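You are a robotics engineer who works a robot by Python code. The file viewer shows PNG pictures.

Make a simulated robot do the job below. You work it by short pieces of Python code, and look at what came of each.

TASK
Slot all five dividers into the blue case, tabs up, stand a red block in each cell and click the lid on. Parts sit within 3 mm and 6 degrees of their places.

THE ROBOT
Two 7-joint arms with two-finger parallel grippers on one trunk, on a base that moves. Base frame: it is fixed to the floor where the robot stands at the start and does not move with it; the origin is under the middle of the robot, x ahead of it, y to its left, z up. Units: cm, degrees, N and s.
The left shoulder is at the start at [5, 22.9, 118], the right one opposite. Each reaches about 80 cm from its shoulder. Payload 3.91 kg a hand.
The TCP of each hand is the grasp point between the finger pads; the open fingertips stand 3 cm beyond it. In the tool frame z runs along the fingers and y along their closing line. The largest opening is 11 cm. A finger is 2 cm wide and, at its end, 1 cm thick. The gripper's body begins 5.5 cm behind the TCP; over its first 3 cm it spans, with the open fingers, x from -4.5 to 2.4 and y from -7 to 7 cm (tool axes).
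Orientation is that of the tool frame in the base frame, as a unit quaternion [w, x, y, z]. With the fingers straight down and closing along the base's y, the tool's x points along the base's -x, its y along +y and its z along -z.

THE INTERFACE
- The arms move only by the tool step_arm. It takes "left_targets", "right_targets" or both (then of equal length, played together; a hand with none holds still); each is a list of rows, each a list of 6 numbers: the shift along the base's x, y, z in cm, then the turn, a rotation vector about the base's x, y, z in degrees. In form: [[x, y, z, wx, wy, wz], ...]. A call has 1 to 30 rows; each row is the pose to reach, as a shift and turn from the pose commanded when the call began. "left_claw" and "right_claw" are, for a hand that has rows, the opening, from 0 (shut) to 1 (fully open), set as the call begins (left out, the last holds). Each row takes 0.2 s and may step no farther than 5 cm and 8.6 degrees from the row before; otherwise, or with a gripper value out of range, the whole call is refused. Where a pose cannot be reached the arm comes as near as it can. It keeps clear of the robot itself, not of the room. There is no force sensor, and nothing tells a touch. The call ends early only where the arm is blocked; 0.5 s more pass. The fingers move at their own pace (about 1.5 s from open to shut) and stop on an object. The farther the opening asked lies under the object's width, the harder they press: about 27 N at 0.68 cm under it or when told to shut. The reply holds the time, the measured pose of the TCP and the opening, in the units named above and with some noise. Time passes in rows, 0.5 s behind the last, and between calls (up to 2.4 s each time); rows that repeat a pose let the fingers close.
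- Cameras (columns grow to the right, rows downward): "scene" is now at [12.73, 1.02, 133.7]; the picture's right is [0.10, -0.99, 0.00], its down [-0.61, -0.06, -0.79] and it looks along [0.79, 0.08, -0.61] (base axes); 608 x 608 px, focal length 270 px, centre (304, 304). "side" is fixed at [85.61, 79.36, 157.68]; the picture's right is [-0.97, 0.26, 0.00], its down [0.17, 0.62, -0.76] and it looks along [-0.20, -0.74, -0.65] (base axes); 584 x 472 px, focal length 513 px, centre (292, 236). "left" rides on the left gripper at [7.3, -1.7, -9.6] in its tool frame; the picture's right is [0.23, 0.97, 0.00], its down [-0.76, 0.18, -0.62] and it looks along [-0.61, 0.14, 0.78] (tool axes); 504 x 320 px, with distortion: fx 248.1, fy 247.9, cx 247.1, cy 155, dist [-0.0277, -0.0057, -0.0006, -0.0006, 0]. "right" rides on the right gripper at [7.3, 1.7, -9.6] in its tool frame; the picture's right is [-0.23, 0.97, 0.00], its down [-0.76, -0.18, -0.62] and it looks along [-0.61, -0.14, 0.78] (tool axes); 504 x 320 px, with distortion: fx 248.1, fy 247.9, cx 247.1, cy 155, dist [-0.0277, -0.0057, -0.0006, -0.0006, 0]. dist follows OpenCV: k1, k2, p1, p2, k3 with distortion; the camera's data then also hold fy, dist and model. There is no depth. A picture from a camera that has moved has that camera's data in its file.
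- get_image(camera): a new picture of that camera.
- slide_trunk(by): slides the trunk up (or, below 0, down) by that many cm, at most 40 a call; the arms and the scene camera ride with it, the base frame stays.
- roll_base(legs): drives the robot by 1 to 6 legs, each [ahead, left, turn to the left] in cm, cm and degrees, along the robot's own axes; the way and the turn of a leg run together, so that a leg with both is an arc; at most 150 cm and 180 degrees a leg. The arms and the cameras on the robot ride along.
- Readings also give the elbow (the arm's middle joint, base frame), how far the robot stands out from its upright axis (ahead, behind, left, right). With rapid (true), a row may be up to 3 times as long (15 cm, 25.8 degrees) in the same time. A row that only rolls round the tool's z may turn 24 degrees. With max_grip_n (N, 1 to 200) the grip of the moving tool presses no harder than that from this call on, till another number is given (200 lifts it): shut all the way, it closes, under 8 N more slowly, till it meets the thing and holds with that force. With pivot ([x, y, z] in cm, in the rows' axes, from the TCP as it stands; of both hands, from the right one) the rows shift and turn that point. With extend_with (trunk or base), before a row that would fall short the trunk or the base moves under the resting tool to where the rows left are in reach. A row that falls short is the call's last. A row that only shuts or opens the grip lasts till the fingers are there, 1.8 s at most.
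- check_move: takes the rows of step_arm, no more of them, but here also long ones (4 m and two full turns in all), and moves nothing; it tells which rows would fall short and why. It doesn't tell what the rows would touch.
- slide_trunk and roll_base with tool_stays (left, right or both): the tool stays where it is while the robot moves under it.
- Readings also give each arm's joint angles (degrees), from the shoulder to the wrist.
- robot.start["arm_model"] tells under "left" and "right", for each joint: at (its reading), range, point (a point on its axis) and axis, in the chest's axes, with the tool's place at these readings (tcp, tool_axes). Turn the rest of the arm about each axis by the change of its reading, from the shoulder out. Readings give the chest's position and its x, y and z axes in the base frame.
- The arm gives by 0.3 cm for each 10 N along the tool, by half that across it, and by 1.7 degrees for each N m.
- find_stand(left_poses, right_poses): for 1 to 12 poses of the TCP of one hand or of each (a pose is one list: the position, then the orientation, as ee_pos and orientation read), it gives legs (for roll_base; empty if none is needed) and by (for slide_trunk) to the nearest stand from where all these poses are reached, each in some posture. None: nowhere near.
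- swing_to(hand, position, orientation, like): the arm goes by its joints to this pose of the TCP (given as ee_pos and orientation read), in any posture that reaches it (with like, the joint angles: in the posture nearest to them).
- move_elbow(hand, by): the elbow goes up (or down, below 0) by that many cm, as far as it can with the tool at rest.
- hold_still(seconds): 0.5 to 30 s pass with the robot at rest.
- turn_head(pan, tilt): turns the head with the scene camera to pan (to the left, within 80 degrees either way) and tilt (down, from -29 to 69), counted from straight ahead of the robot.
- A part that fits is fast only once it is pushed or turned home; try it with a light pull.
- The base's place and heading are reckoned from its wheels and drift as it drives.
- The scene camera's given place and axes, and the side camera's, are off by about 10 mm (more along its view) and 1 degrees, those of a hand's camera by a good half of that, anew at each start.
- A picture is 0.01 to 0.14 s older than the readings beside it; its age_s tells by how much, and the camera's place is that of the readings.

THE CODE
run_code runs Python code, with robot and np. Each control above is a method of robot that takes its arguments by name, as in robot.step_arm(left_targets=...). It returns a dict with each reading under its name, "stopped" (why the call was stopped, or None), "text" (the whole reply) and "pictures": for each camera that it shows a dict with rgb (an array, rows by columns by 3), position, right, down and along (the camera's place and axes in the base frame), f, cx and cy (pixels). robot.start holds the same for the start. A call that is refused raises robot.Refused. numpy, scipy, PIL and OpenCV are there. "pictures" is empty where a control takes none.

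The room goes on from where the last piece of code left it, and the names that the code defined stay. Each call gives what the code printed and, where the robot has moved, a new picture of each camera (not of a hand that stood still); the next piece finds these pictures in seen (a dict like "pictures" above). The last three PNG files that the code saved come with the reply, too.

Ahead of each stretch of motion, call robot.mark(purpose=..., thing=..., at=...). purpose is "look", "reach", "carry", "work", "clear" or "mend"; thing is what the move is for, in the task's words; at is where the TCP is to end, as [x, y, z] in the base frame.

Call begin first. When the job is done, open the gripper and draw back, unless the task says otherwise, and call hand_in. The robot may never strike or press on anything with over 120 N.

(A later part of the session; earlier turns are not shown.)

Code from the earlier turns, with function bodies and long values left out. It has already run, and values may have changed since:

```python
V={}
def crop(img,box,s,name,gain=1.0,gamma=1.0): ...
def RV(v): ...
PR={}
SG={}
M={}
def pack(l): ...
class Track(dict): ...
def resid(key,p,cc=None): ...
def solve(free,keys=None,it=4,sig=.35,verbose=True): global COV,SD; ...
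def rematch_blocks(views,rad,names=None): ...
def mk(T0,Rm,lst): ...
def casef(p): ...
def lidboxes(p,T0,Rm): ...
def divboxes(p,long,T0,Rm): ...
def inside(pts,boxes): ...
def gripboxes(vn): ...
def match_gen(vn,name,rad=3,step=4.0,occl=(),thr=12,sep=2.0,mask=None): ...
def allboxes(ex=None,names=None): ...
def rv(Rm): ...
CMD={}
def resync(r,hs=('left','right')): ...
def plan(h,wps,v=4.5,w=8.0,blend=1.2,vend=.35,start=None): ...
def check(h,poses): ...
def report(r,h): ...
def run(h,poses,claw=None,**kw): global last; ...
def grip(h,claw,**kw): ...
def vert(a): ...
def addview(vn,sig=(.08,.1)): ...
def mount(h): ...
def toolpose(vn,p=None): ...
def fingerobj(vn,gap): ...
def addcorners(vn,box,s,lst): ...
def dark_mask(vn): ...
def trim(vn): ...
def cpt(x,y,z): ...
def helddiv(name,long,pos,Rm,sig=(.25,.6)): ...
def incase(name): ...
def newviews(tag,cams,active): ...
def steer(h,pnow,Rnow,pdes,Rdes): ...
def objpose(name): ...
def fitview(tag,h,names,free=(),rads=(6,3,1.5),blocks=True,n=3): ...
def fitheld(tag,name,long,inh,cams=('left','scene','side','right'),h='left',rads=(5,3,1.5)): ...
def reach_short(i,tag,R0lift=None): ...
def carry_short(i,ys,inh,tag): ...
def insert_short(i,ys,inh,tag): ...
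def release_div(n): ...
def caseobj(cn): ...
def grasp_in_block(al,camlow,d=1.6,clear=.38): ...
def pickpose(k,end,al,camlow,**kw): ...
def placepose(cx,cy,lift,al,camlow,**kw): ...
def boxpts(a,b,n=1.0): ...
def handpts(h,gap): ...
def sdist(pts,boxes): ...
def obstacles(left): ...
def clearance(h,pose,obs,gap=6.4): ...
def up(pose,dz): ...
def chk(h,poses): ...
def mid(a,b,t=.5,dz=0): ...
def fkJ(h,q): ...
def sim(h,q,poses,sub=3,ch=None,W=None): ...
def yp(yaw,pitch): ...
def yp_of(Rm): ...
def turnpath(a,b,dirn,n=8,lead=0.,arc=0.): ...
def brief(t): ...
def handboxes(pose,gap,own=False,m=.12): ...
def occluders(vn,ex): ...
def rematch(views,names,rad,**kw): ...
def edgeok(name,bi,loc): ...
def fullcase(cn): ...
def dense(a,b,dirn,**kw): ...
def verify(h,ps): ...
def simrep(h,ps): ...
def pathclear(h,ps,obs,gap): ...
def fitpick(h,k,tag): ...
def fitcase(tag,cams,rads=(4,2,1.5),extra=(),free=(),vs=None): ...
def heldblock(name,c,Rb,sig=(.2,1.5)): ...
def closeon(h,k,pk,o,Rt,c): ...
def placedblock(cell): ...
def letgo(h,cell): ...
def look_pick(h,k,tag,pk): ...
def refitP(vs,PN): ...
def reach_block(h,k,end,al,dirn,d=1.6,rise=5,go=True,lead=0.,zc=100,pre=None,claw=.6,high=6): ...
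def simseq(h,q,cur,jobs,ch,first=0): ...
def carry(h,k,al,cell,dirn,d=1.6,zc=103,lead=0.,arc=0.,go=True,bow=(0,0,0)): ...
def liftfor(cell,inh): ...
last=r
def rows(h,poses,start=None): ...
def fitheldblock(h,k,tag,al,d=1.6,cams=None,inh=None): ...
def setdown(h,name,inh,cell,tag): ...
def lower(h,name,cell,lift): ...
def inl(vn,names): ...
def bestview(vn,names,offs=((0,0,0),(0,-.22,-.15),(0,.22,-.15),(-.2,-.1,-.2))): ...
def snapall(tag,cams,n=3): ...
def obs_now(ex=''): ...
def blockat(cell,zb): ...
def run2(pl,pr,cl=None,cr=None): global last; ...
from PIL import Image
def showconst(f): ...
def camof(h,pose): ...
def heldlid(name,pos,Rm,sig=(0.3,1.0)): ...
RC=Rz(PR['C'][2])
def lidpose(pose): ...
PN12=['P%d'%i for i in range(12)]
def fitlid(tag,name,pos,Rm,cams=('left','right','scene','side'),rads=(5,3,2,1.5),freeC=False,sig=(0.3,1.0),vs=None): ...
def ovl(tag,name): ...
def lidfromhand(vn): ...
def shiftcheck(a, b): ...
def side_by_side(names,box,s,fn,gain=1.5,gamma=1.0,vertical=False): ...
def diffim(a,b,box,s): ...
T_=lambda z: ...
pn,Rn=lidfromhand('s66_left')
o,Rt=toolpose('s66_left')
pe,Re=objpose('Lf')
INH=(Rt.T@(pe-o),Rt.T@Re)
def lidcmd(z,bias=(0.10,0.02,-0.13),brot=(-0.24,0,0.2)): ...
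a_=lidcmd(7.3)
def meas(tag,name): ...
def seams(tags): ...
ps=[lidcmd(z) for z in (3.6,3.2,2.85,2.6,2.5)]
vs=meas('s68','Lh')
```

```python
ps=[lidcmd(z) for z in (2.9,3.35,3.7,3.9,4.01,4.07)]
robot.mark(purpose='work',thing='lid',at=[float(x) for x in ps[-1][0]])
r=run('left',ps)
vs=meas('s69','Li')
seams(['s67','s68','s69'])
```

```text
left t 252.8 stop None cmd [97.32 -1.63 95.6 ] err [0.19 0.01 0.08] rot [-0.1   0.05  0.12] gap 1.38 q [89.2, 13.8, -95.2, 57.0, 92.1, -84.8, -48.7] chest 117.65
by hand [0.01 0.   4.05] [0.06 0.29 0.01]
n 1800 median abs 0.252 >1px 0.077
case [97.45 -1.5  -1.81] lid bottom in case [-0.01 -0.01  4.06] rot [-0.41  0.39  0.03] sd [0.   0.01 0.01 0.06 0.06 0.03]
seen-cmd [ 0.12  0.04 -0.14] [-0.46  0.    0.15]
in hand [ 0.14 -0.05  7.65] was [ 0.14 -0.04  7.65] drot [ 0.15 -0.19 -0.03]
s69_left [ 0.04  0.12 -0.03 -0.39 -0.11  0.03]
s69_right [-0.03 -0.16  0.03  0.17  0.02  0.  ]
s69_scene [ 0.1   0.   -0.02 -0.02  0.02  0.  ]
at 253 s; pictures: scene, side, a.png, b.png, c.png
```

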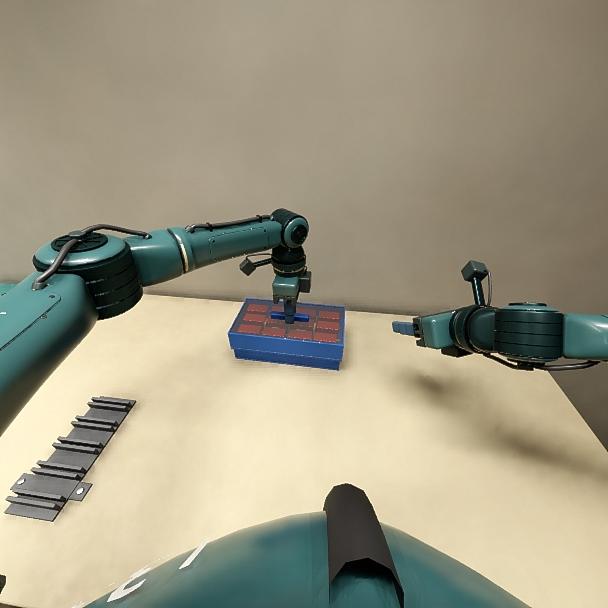

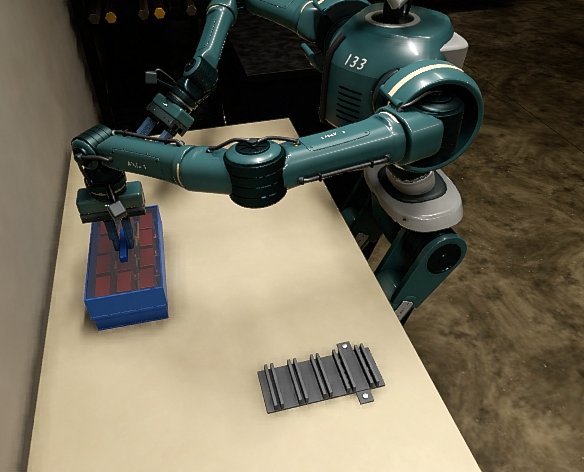

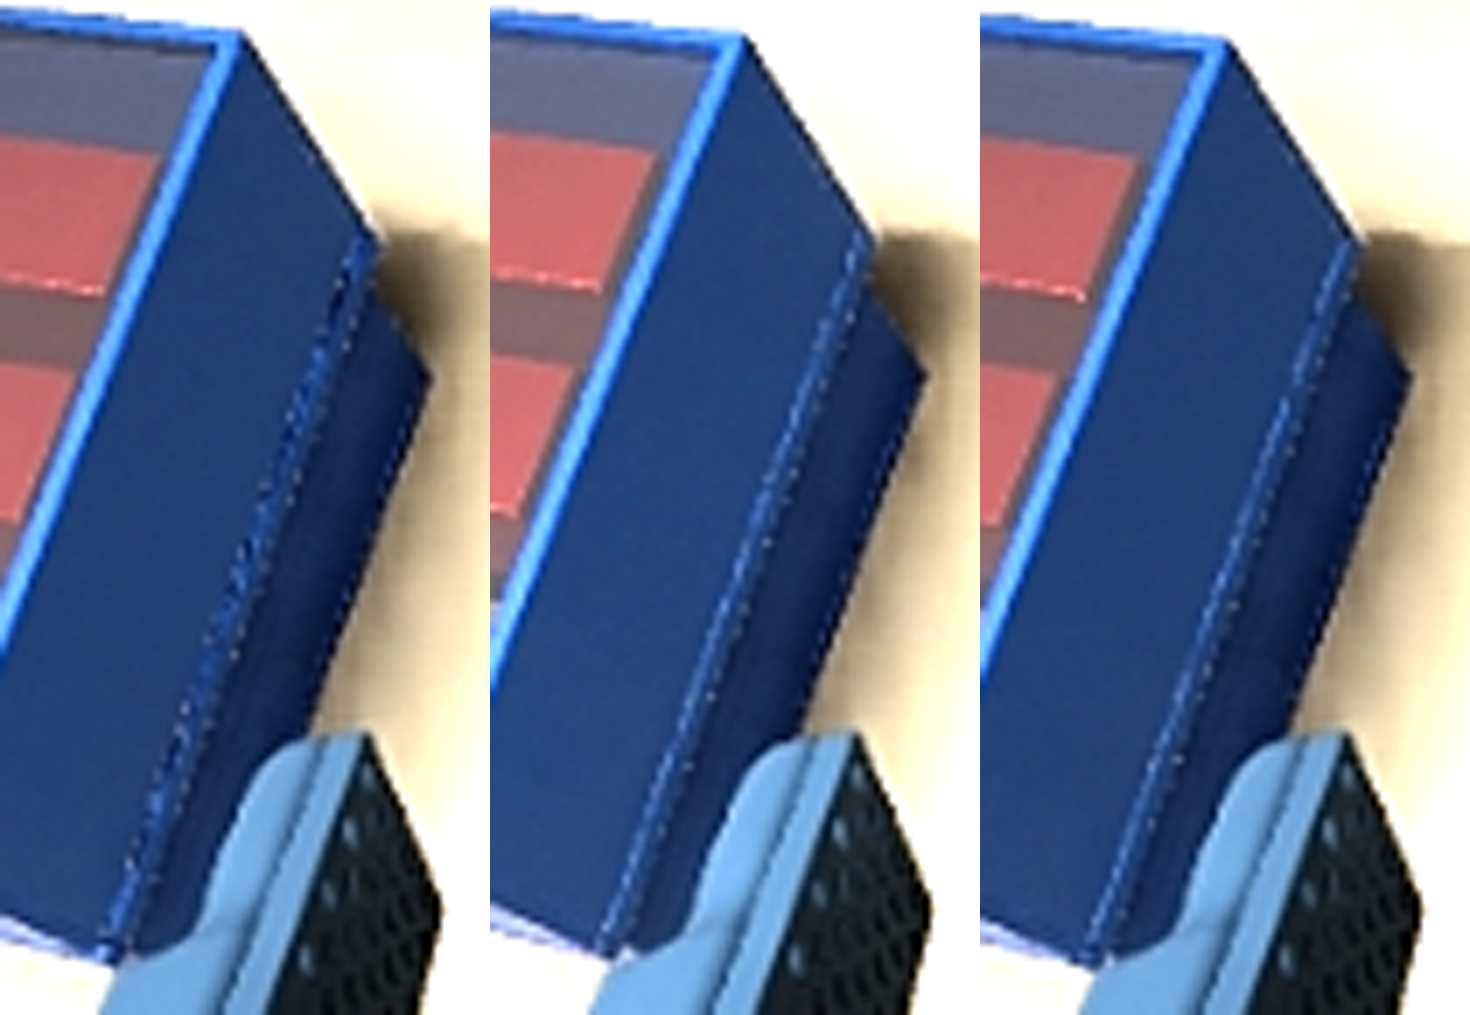

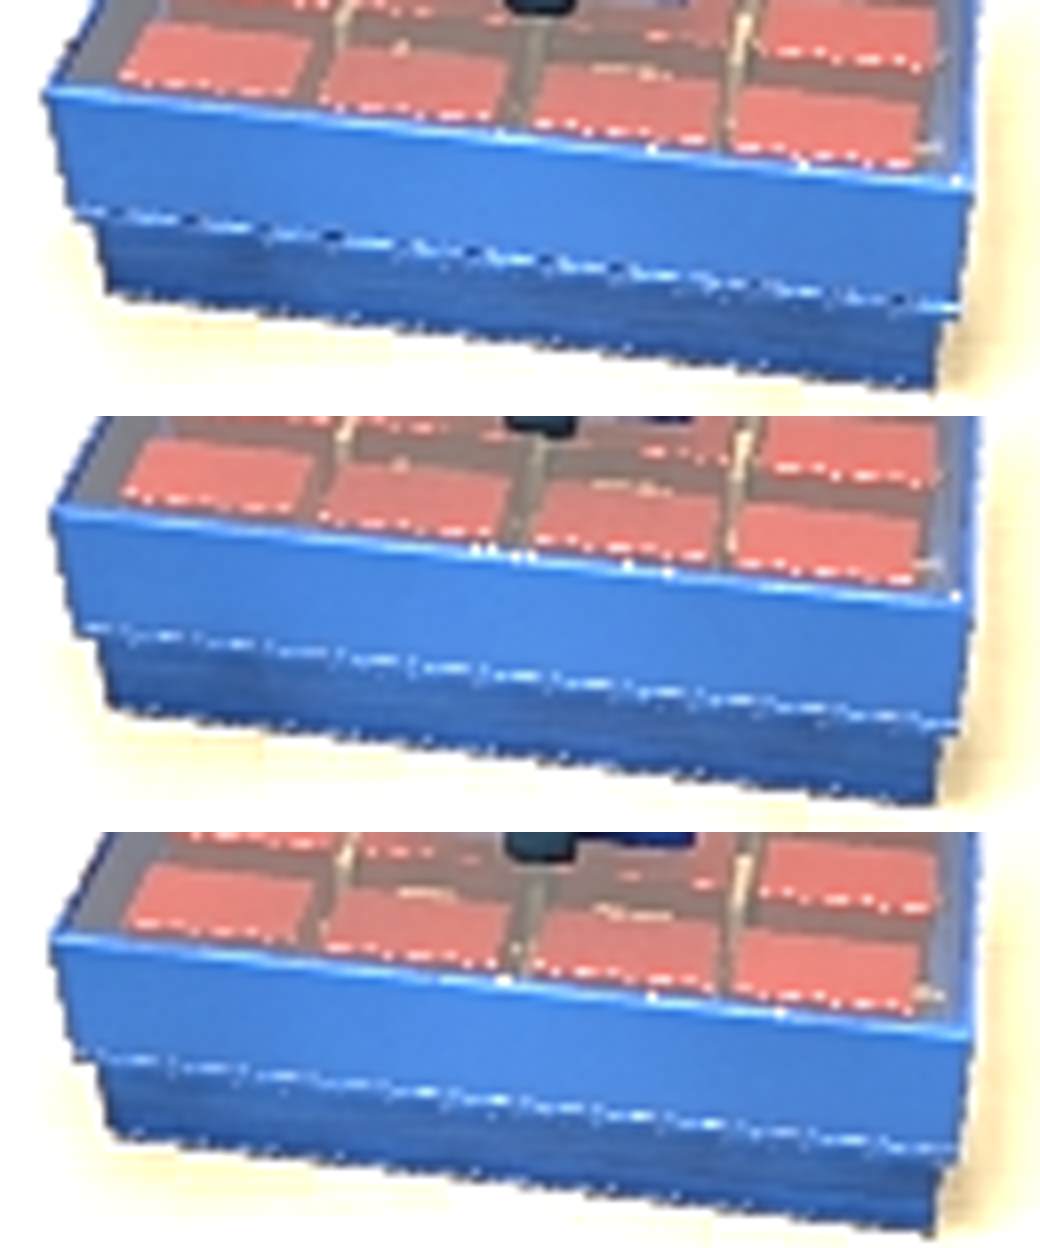

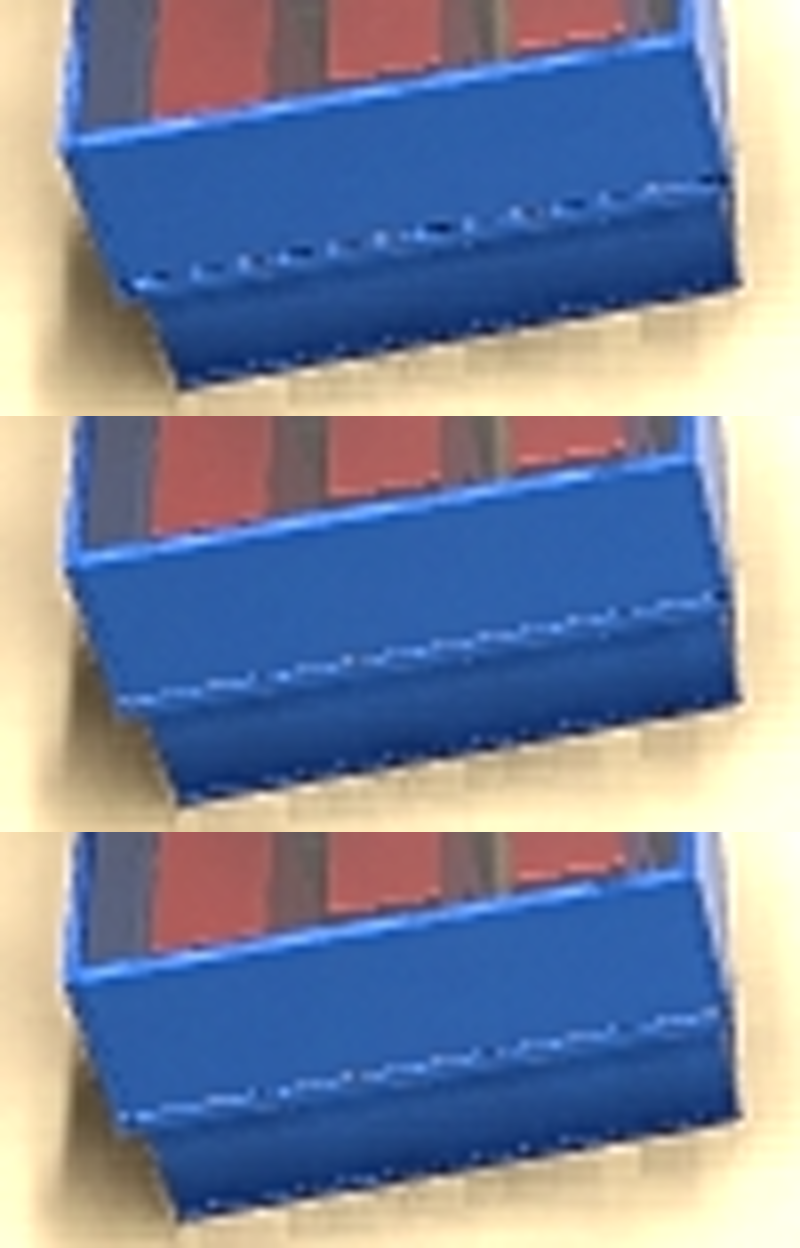

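```python
ps=[lidcmd(z) for z in (4.12,4.17)]
robot.mark(purpose='work',thing='lid',at=[float(x) for x in ps[-1][0]])
r=run('left',ps)
vs=meas('s70','Lj')
seams(['s67','s69','s70'])
```

```text
left t 253.2 stop None cmd [97.32 -1.63 95.7 ] err [ 0.19  0.01 -0.02] rot [-0.1   0.05  0.12] gap 1.38 q [89.3, 13.9, -95.2, 57.2, 92.1, -84.8, -48.7] chest 117.64
by hand [ 0.01 -0.    4.05] [0.06 0.29 0.01]
n 1833 median abs 0.232 >1px 0.079
case [97.45 -1.5  -1.81] lid bottom in case [-0.01  0.01  4.05] rot [-0.18  0.42  0.06] sd [0.   0.01 0.01 0.06 0.05 0.03]
seen-cmd [ 0.12  0.03 -0.24] [-0.36 -0.    0.16]
in hand [ 0.16 -0.05  7.65] was [ 0.14 -0.04  7.65] drot [ 0.17 -0.06 -0.05]
s70_left [ 0.04  0.1  -0.04 -0.29 -0.13  0.05]
s70_right [-0.02 -0.11  0.05  0.08  0.06 -0.02]
s70_scene [ 0.11  0.02 -0.04  0.    0.02 -0.02]
at 253 s; pictures: scene, side, a.png, b.png, c.png
```

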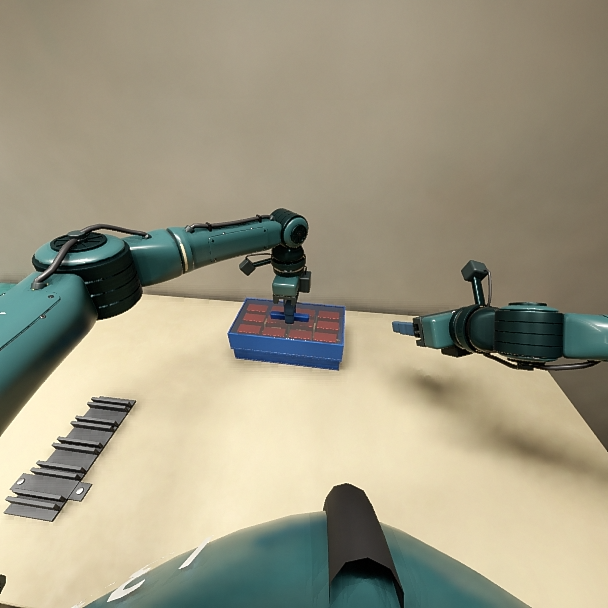

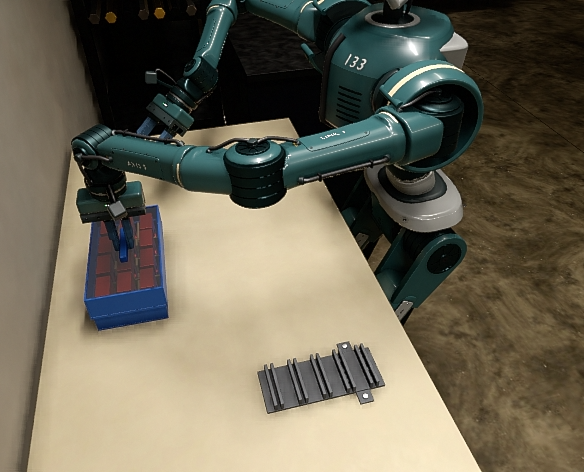

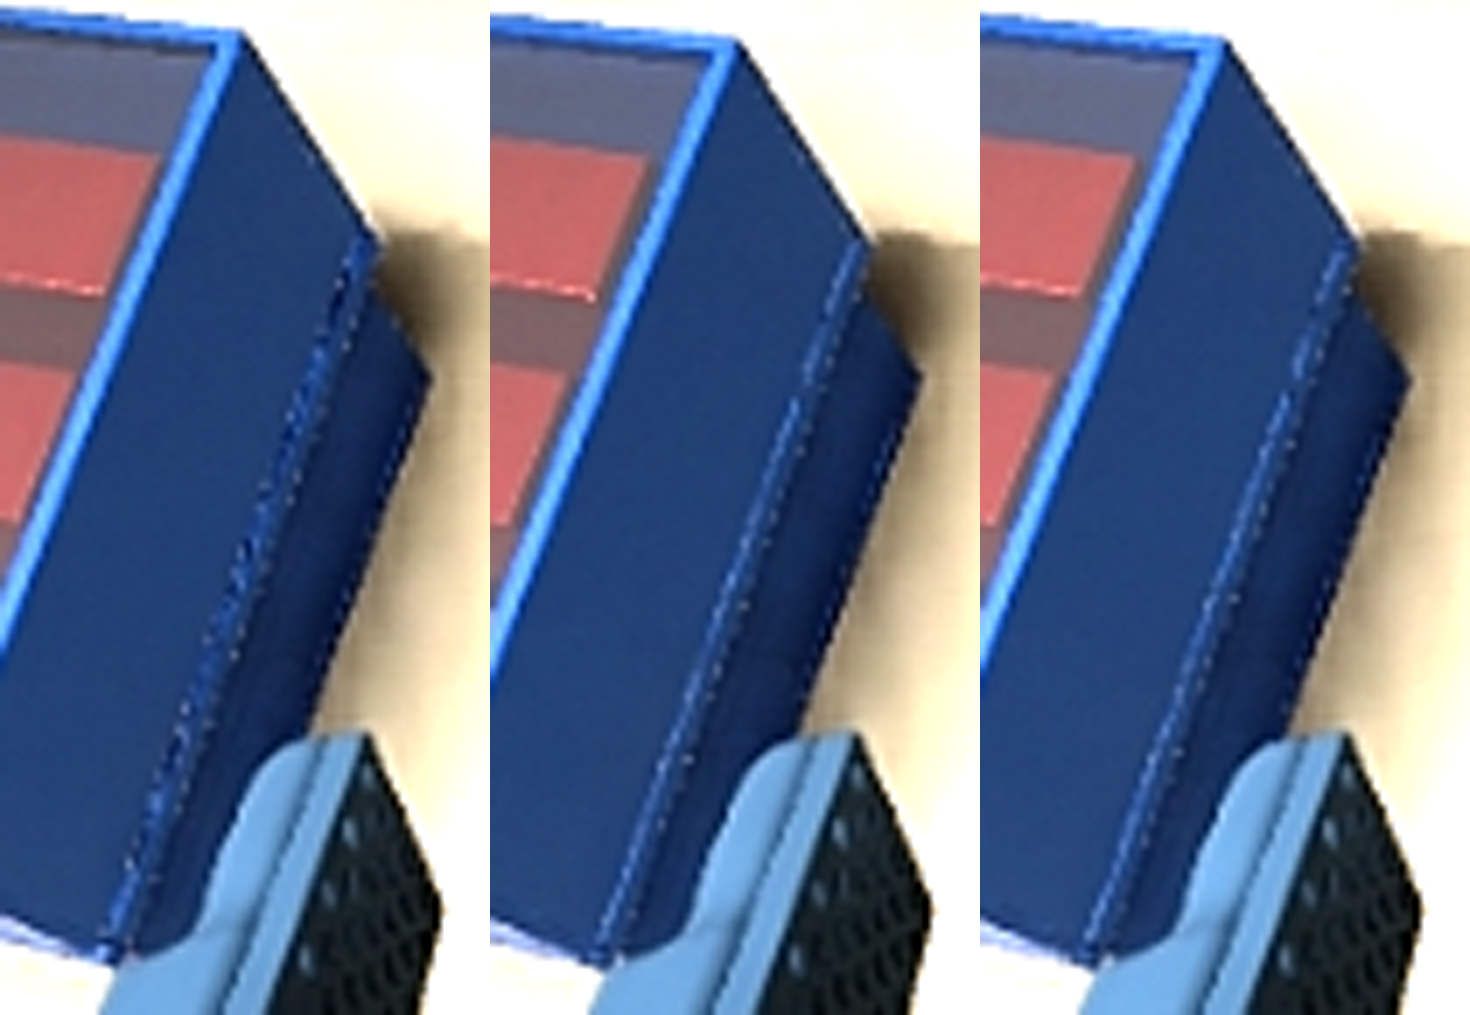

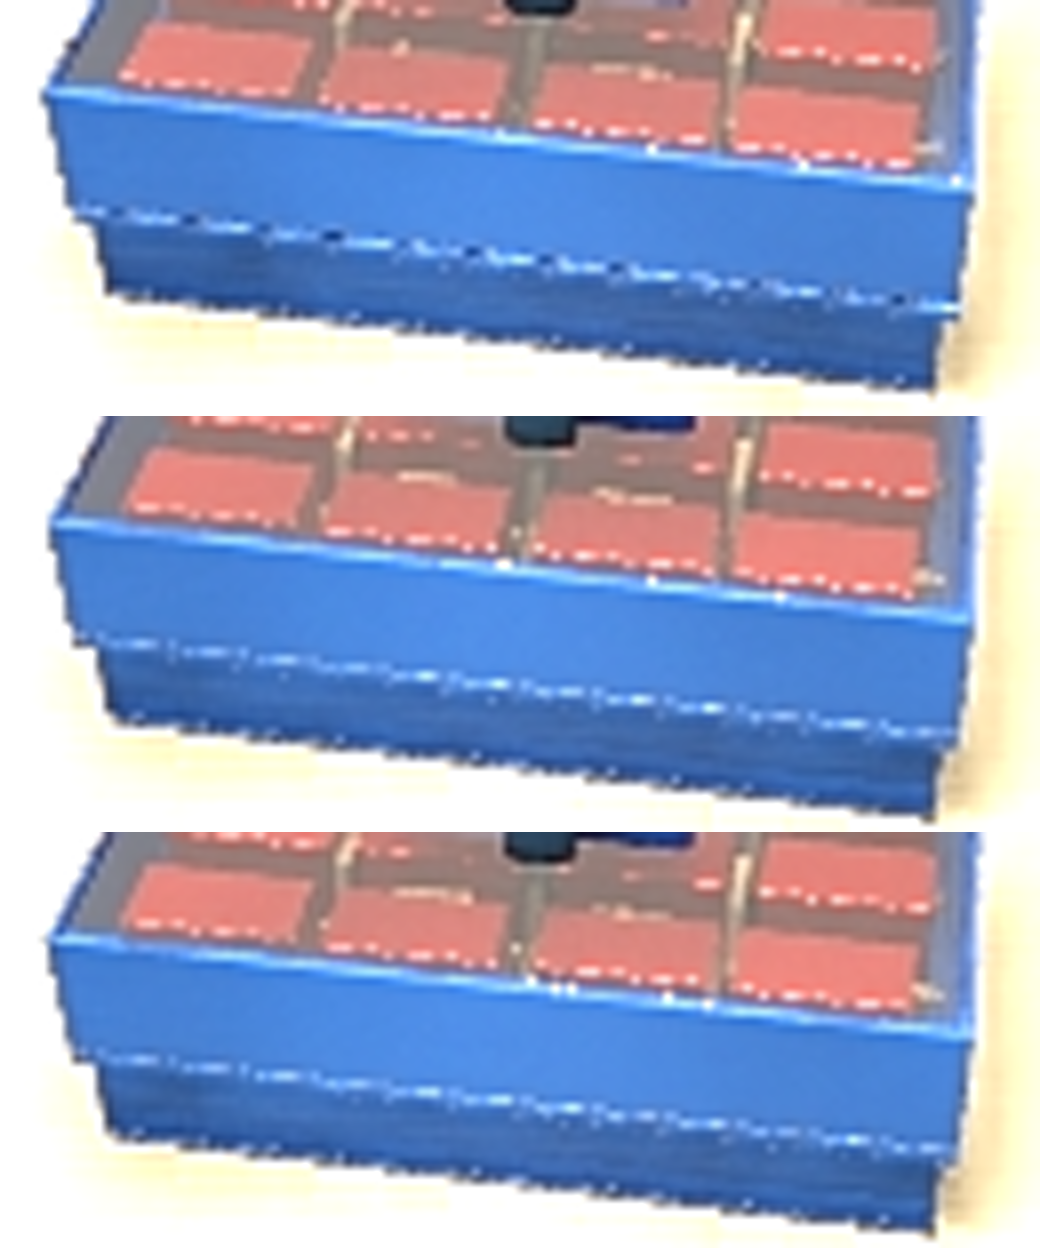

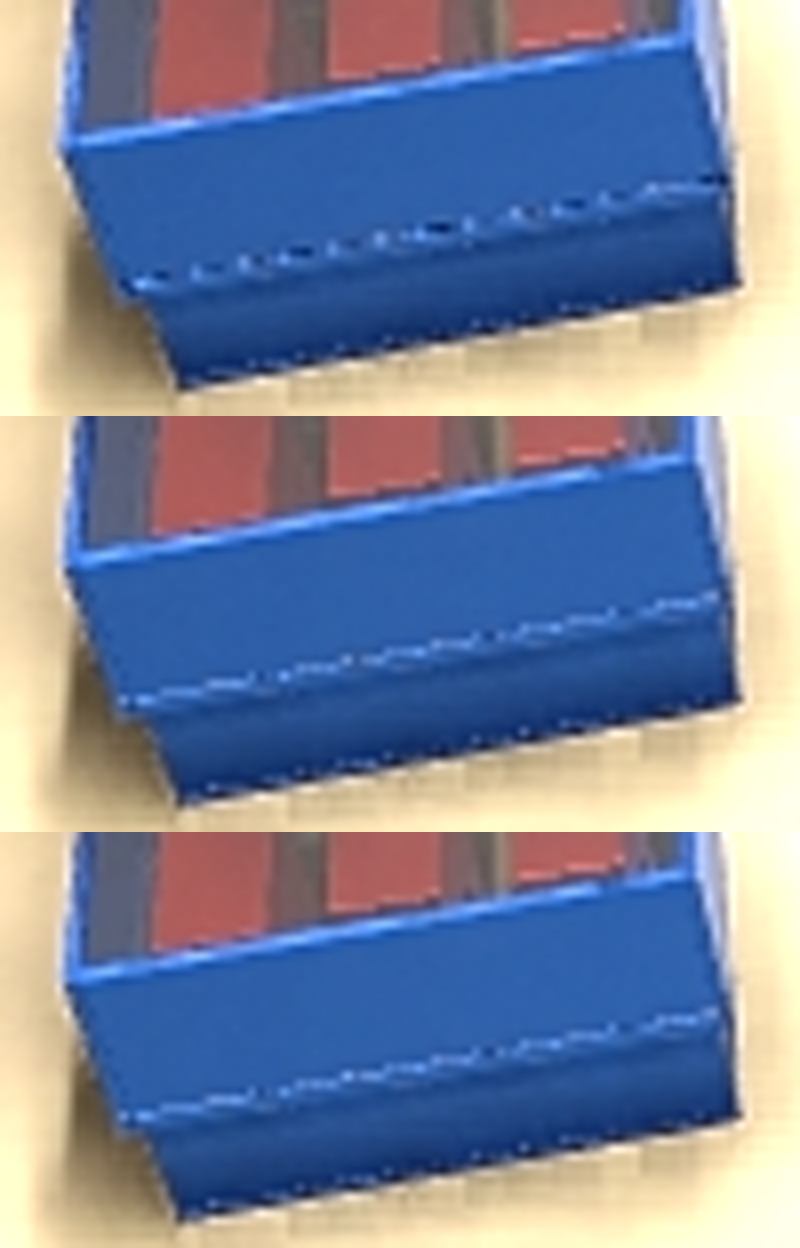

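```python
endL=(np.array([86.,17.,104.]),vert(-90+PR['C'][2]))
robot.mark(purpose='clear',thing='lid',at=[float(x) for x in endL[0]])
r=grip('left',0.36)
print(last['left_ee_pos'],last['chest position'])
vs=snapall('s71',['left','right','scene','side'])
for v in vs: V[v]['active']=list(V[v]['active'])+['Lk']
vs=fitlid('s71','Lk',*objpose('Lj'),rads=(3,2,1.5,1.5),sig=(0.1,0.3),vs=vs)
seams(['s67','s70','s71'])
```

```text
left t 254.0 stop None cmd [97.32 -1.63 95.7 ] err [-0.04  0.06  0.04] rot [-0.1   0.05  0.12] gap 3.97 q [89.3, 14.0, -95.2, 57.4, 92.1, -84.8, -48.5] chest 117.65
[97.28, -1.57, 95.74] [38.59, -11.25, 117.65]
n 1821 median abs 0.273 >1px 0.086
case [97.45 -1.5  -1.81] lid bottom in case [-0.    0.01  4.07] rot [-0.59  0.33  0.1 ] sd [0.   0.01 0.01 0.06 0.05 0.04]
seen-cmd [ 0.01  0.04 -0.13] [-0.37 -0.    0.24]
in hand [0.15 0.06 7.75] was [ 0.14 -0.04  7.65] drot [ 0.1  -0.46 -0.01]
s71_left [-0.1   0.03 -0.11 -0.21 -0.08  0.07]
s71_right [-0.   -0.11  0.03  0.13  0.06 -0.  ]
s71_scene [ 0.11  0.02 -0.03 -0.01  0.03 -0.01]
at 254 s; pictures: scene, left, side, a.png, b.png, c.png
```

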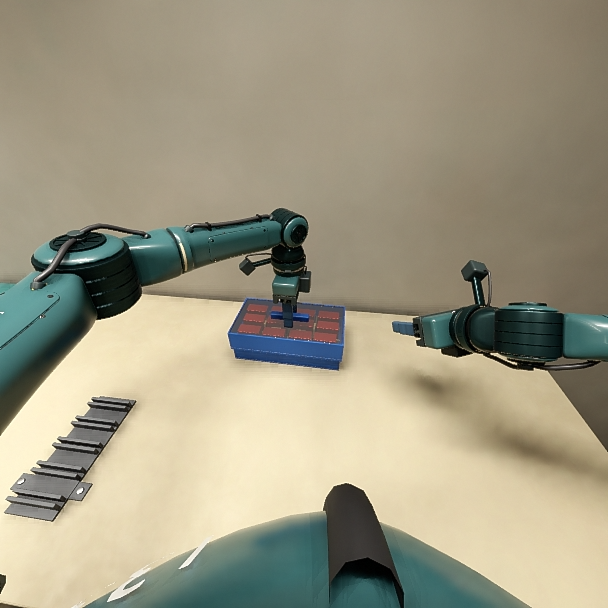

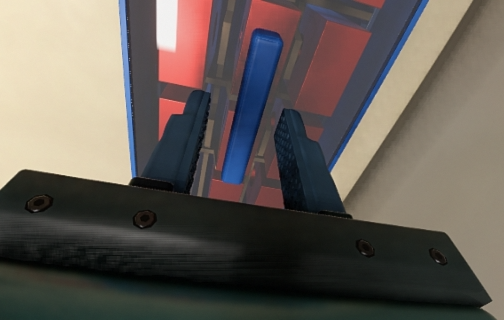

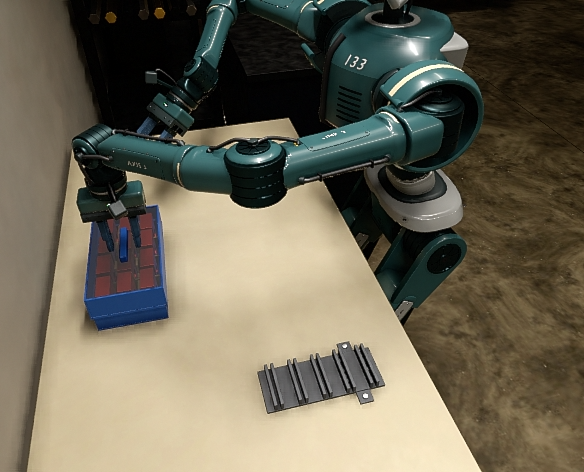

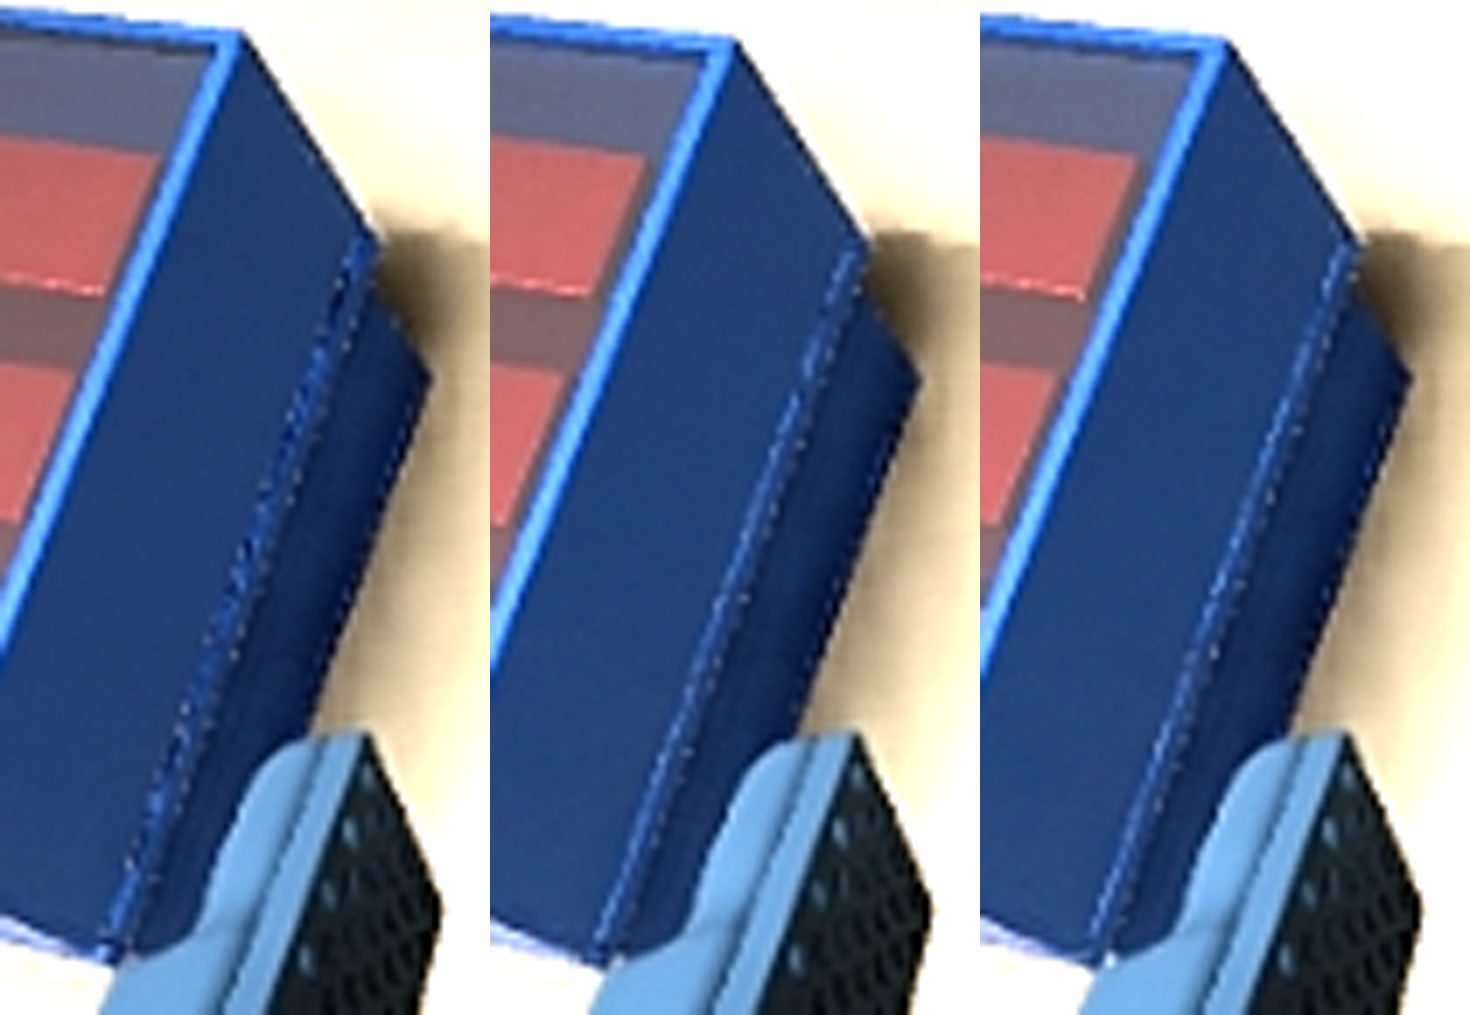

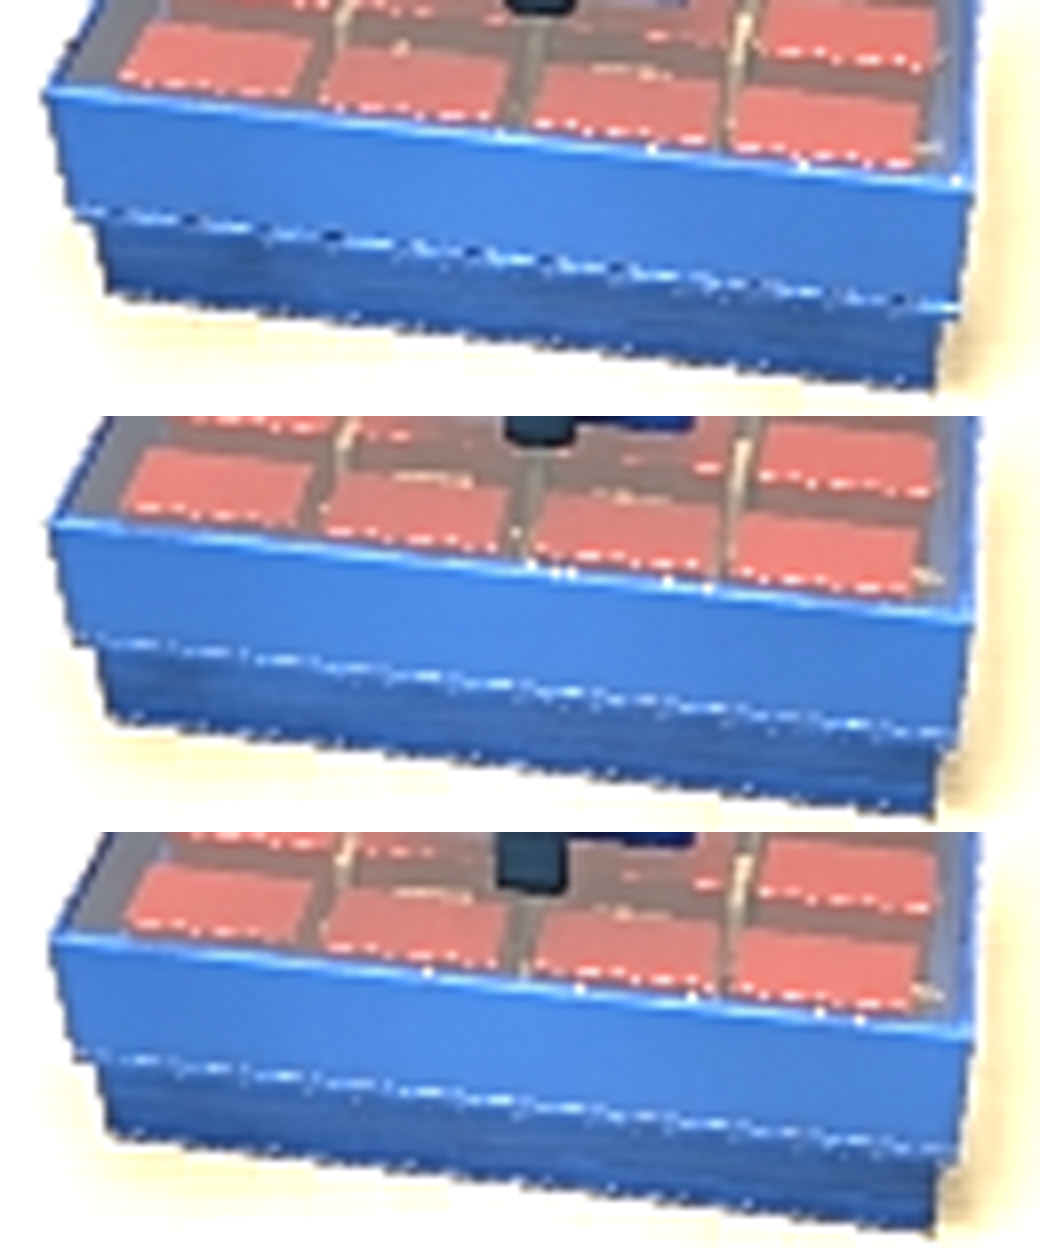

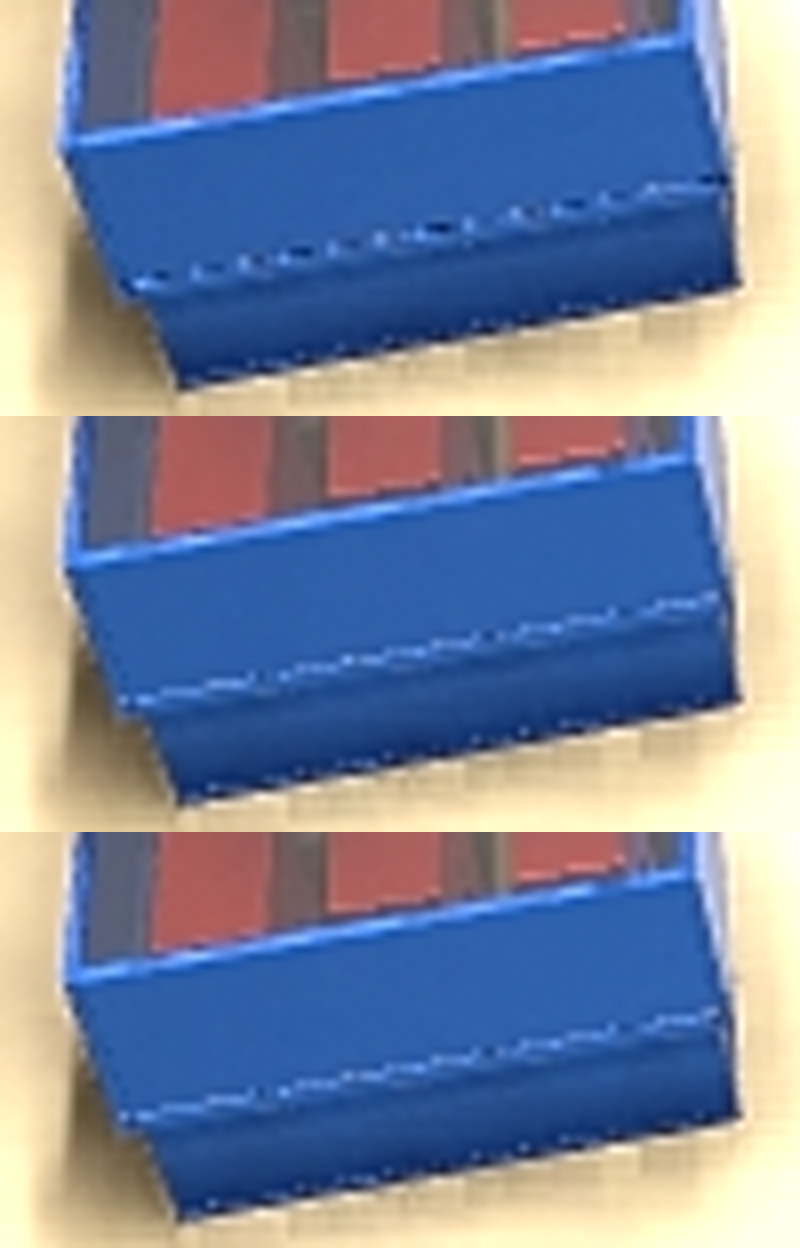

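```python
c2=CMD['left']
endL=(np.array([85.,16.,104.]),c2[1])
ps=plan('left',[up(c2,4.5)+(2.5,),endL],blend=1.2)
simrep('left',ps); print([p_[0].round(1).tolist() for p_ in ps]); t_=check('left',ps); print(t_)
assert 'every row' in t_
robot.mark(purpose='clear',thing='lid',at=[float(x) for x in endL[0]])
r=run('left',ps,claw=0.7)
vs=snapall('s72',['left','right','scene','side'])
for v in vs: V[v]['active']=list(V[v]['active'])+['Ll']
vs=fitlid('s72','Ll',*objpose('Lh'),rads=(3,2,1.5,1.5),sig=(0.1,0.3),vs=vs)
crop(V['s72_right']['rgb'],(0,0,220,170),5,'a.png',gain=1.7)
crop(V['s72_scene']['rgb'],(220,285,355,375),8,'b.png',gain=1.4)
crop(V['s72_side']['rgb'],(70,190,185,340),7,'c.png',gain=1.5)
```

```text
sim end [ 99.  55. -93. 101.  96. -94. -46.] elbow [ 63.  36. 121.] min elbow z 117.4 err 0.0
[[97.3, -1.6, 96.2], [97.3, -1.6, 97.7], [96.6, -0.6, 99.6], [94.8, 2.0, 100.9], [92.2, 5.6, 101.8], [89.6, 9.4, 102.6], [87.1, 13.0, 103.3], [85.5, 15.3, 103.8], [85.0, 16.0, 104.0]]
every row is in reach
left t 256.4 stop None cmd [ 85.  16. 104.] err [0.23 0.06 0.31] rot [-0.1   0.05  0.12] gap 7.67 q [97.9, 54.9, -90.4, 100.3, 95.3, -94.8, -46.3] chest 117.68
n 1536 median abs 0.241 >1px 0.081
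case [97.45 -1.5  -1.81] lid bottom in case [-0.07 -0.07  4.2 ] rot [-0.7   0.39  0.09] sd [0.01 0.01 0.01 0.07 0.09 0.04]
seen-cmd [0.19 0.02 0.05] [-0.28 -0.11  0.27]
in hand [-17.2   12.48  16.29] was [ 0.14 -0.04  7.65] drot [ 0.26 -0.66  0.02]
s72_left [ 0.07 -0.03 -0.18 -0.15 -0.09  0.17]
s72_right [-0.03 -0.1   0.09  0.06  0.09 -0.03]
s72_scene [ 0.11  0.   -0.01 -0.02  0.03  0.02]
at 256 s; pictures: scene, left, side, a.png, b.png, c.png
```

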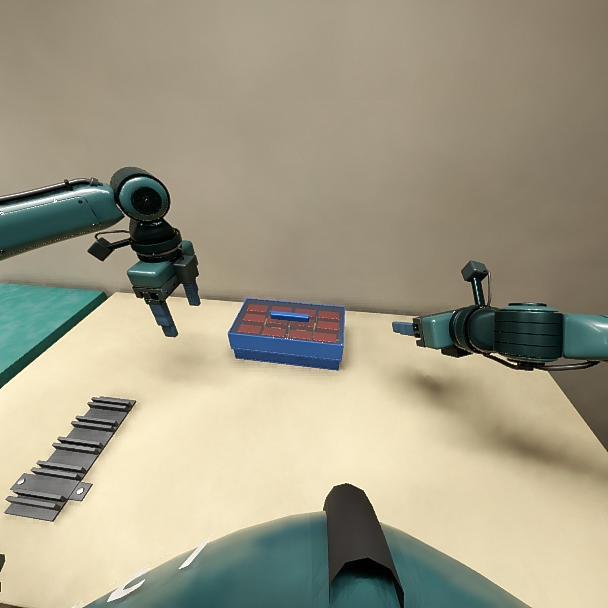

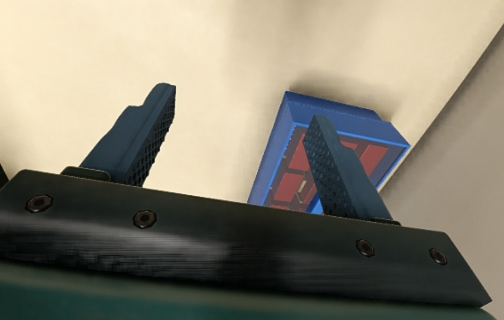

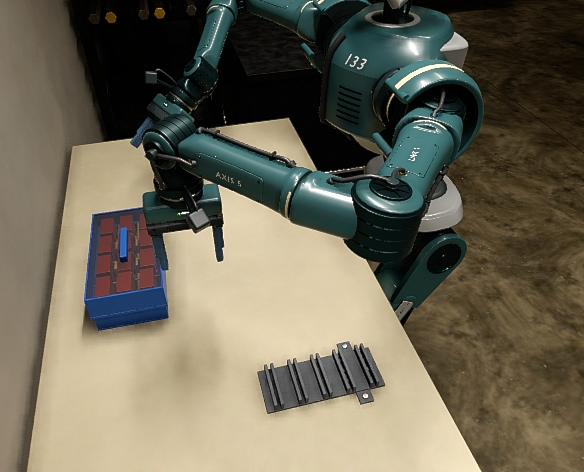

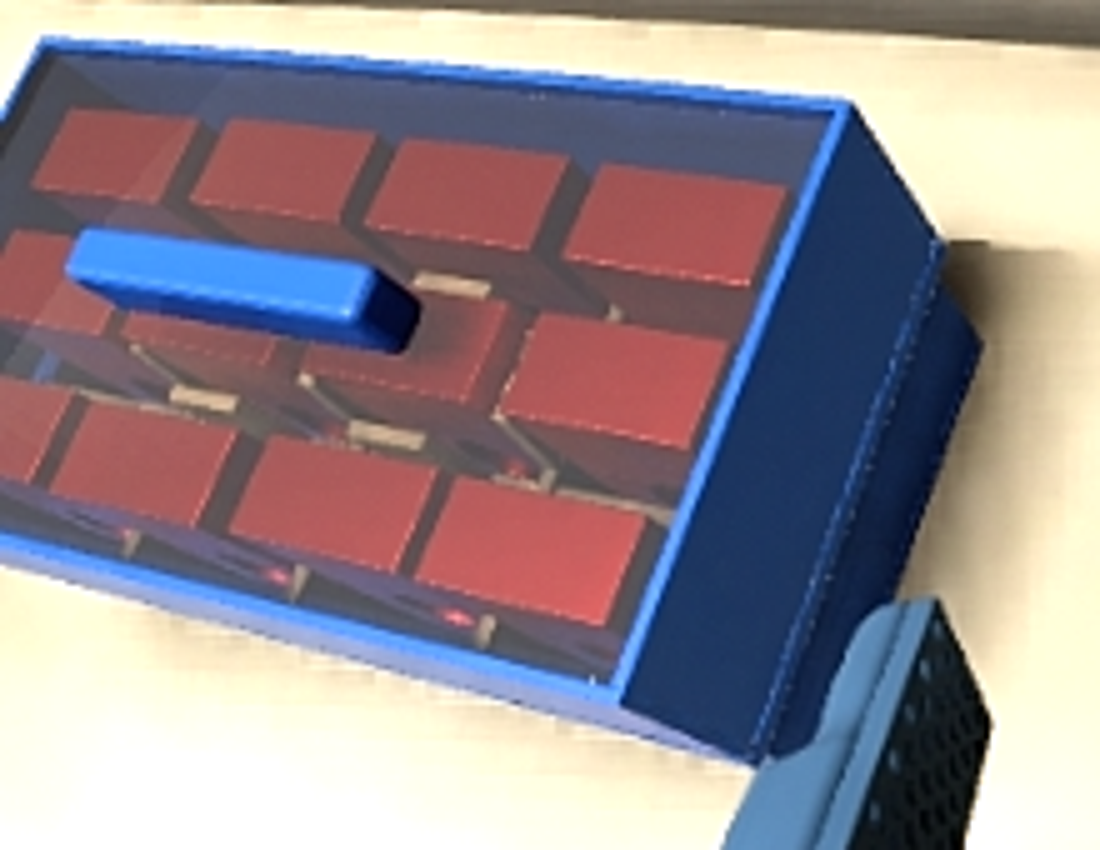

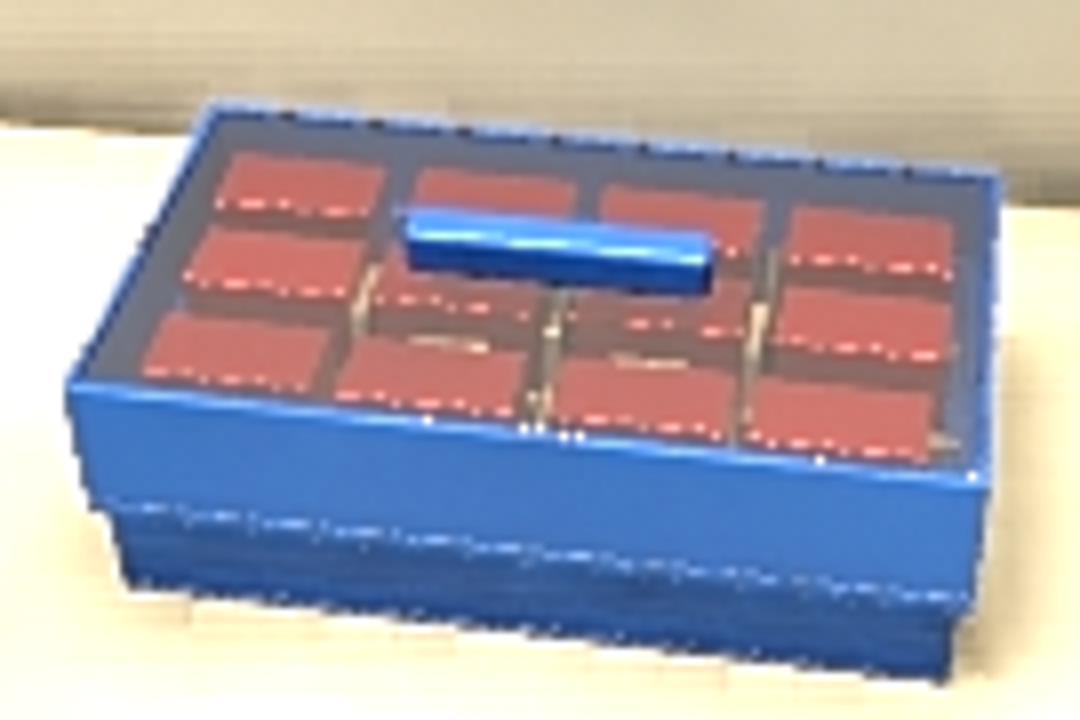

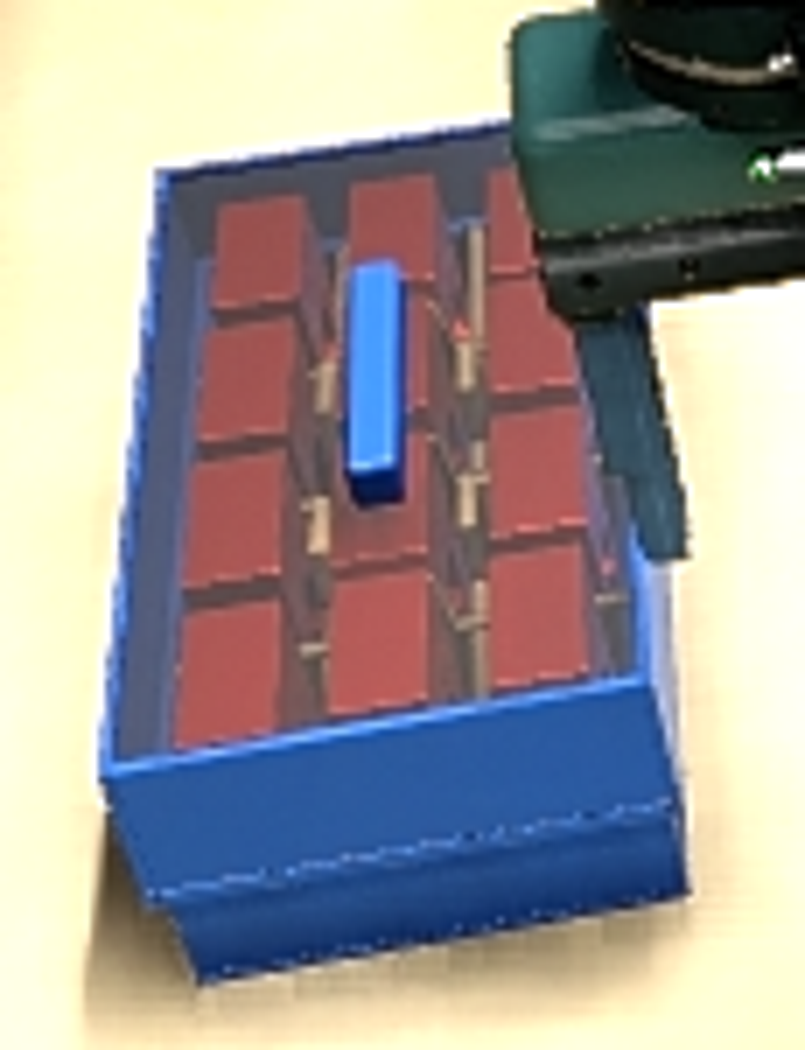

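```python
seams(['s67','s68','s72'])
Image.fromarray(np.concatenate([diffim(a_,b_,(76,195,176,336),5) for a_,b_ in (('s67_side','s72_side'),('s68_side','s72_side'),('s71_side','s72_side'))],1)).save('b.png')
def edgeoff(vn):
    I=V[vn]['rgb'][:,95:150].astype(float); out=[]
    w=np.clip((I[285:305,:,2]-I[285:305,:,0])/(I[285:305].sum(2)+20),0,None)
    w=np.clip((w-0.12)/0.15,0,1)
    return round(float(w.sum(0).mean()),2)
print({t_:edgeoff(t_+'_side') for t_ in ('s63','s64','s65','s67','s68','s69','s70','s71','s72')})
```

```text
{'s63': 12.35, 's64': 11.84, 's65': 14.17, 's67': 12.07, 's68': 11.86, 's69': 11.86, 's70': 11.86, 's71': 11.85, 's72': 11.84}
at 256 s; pictures: a.png, c.png, b.png
```

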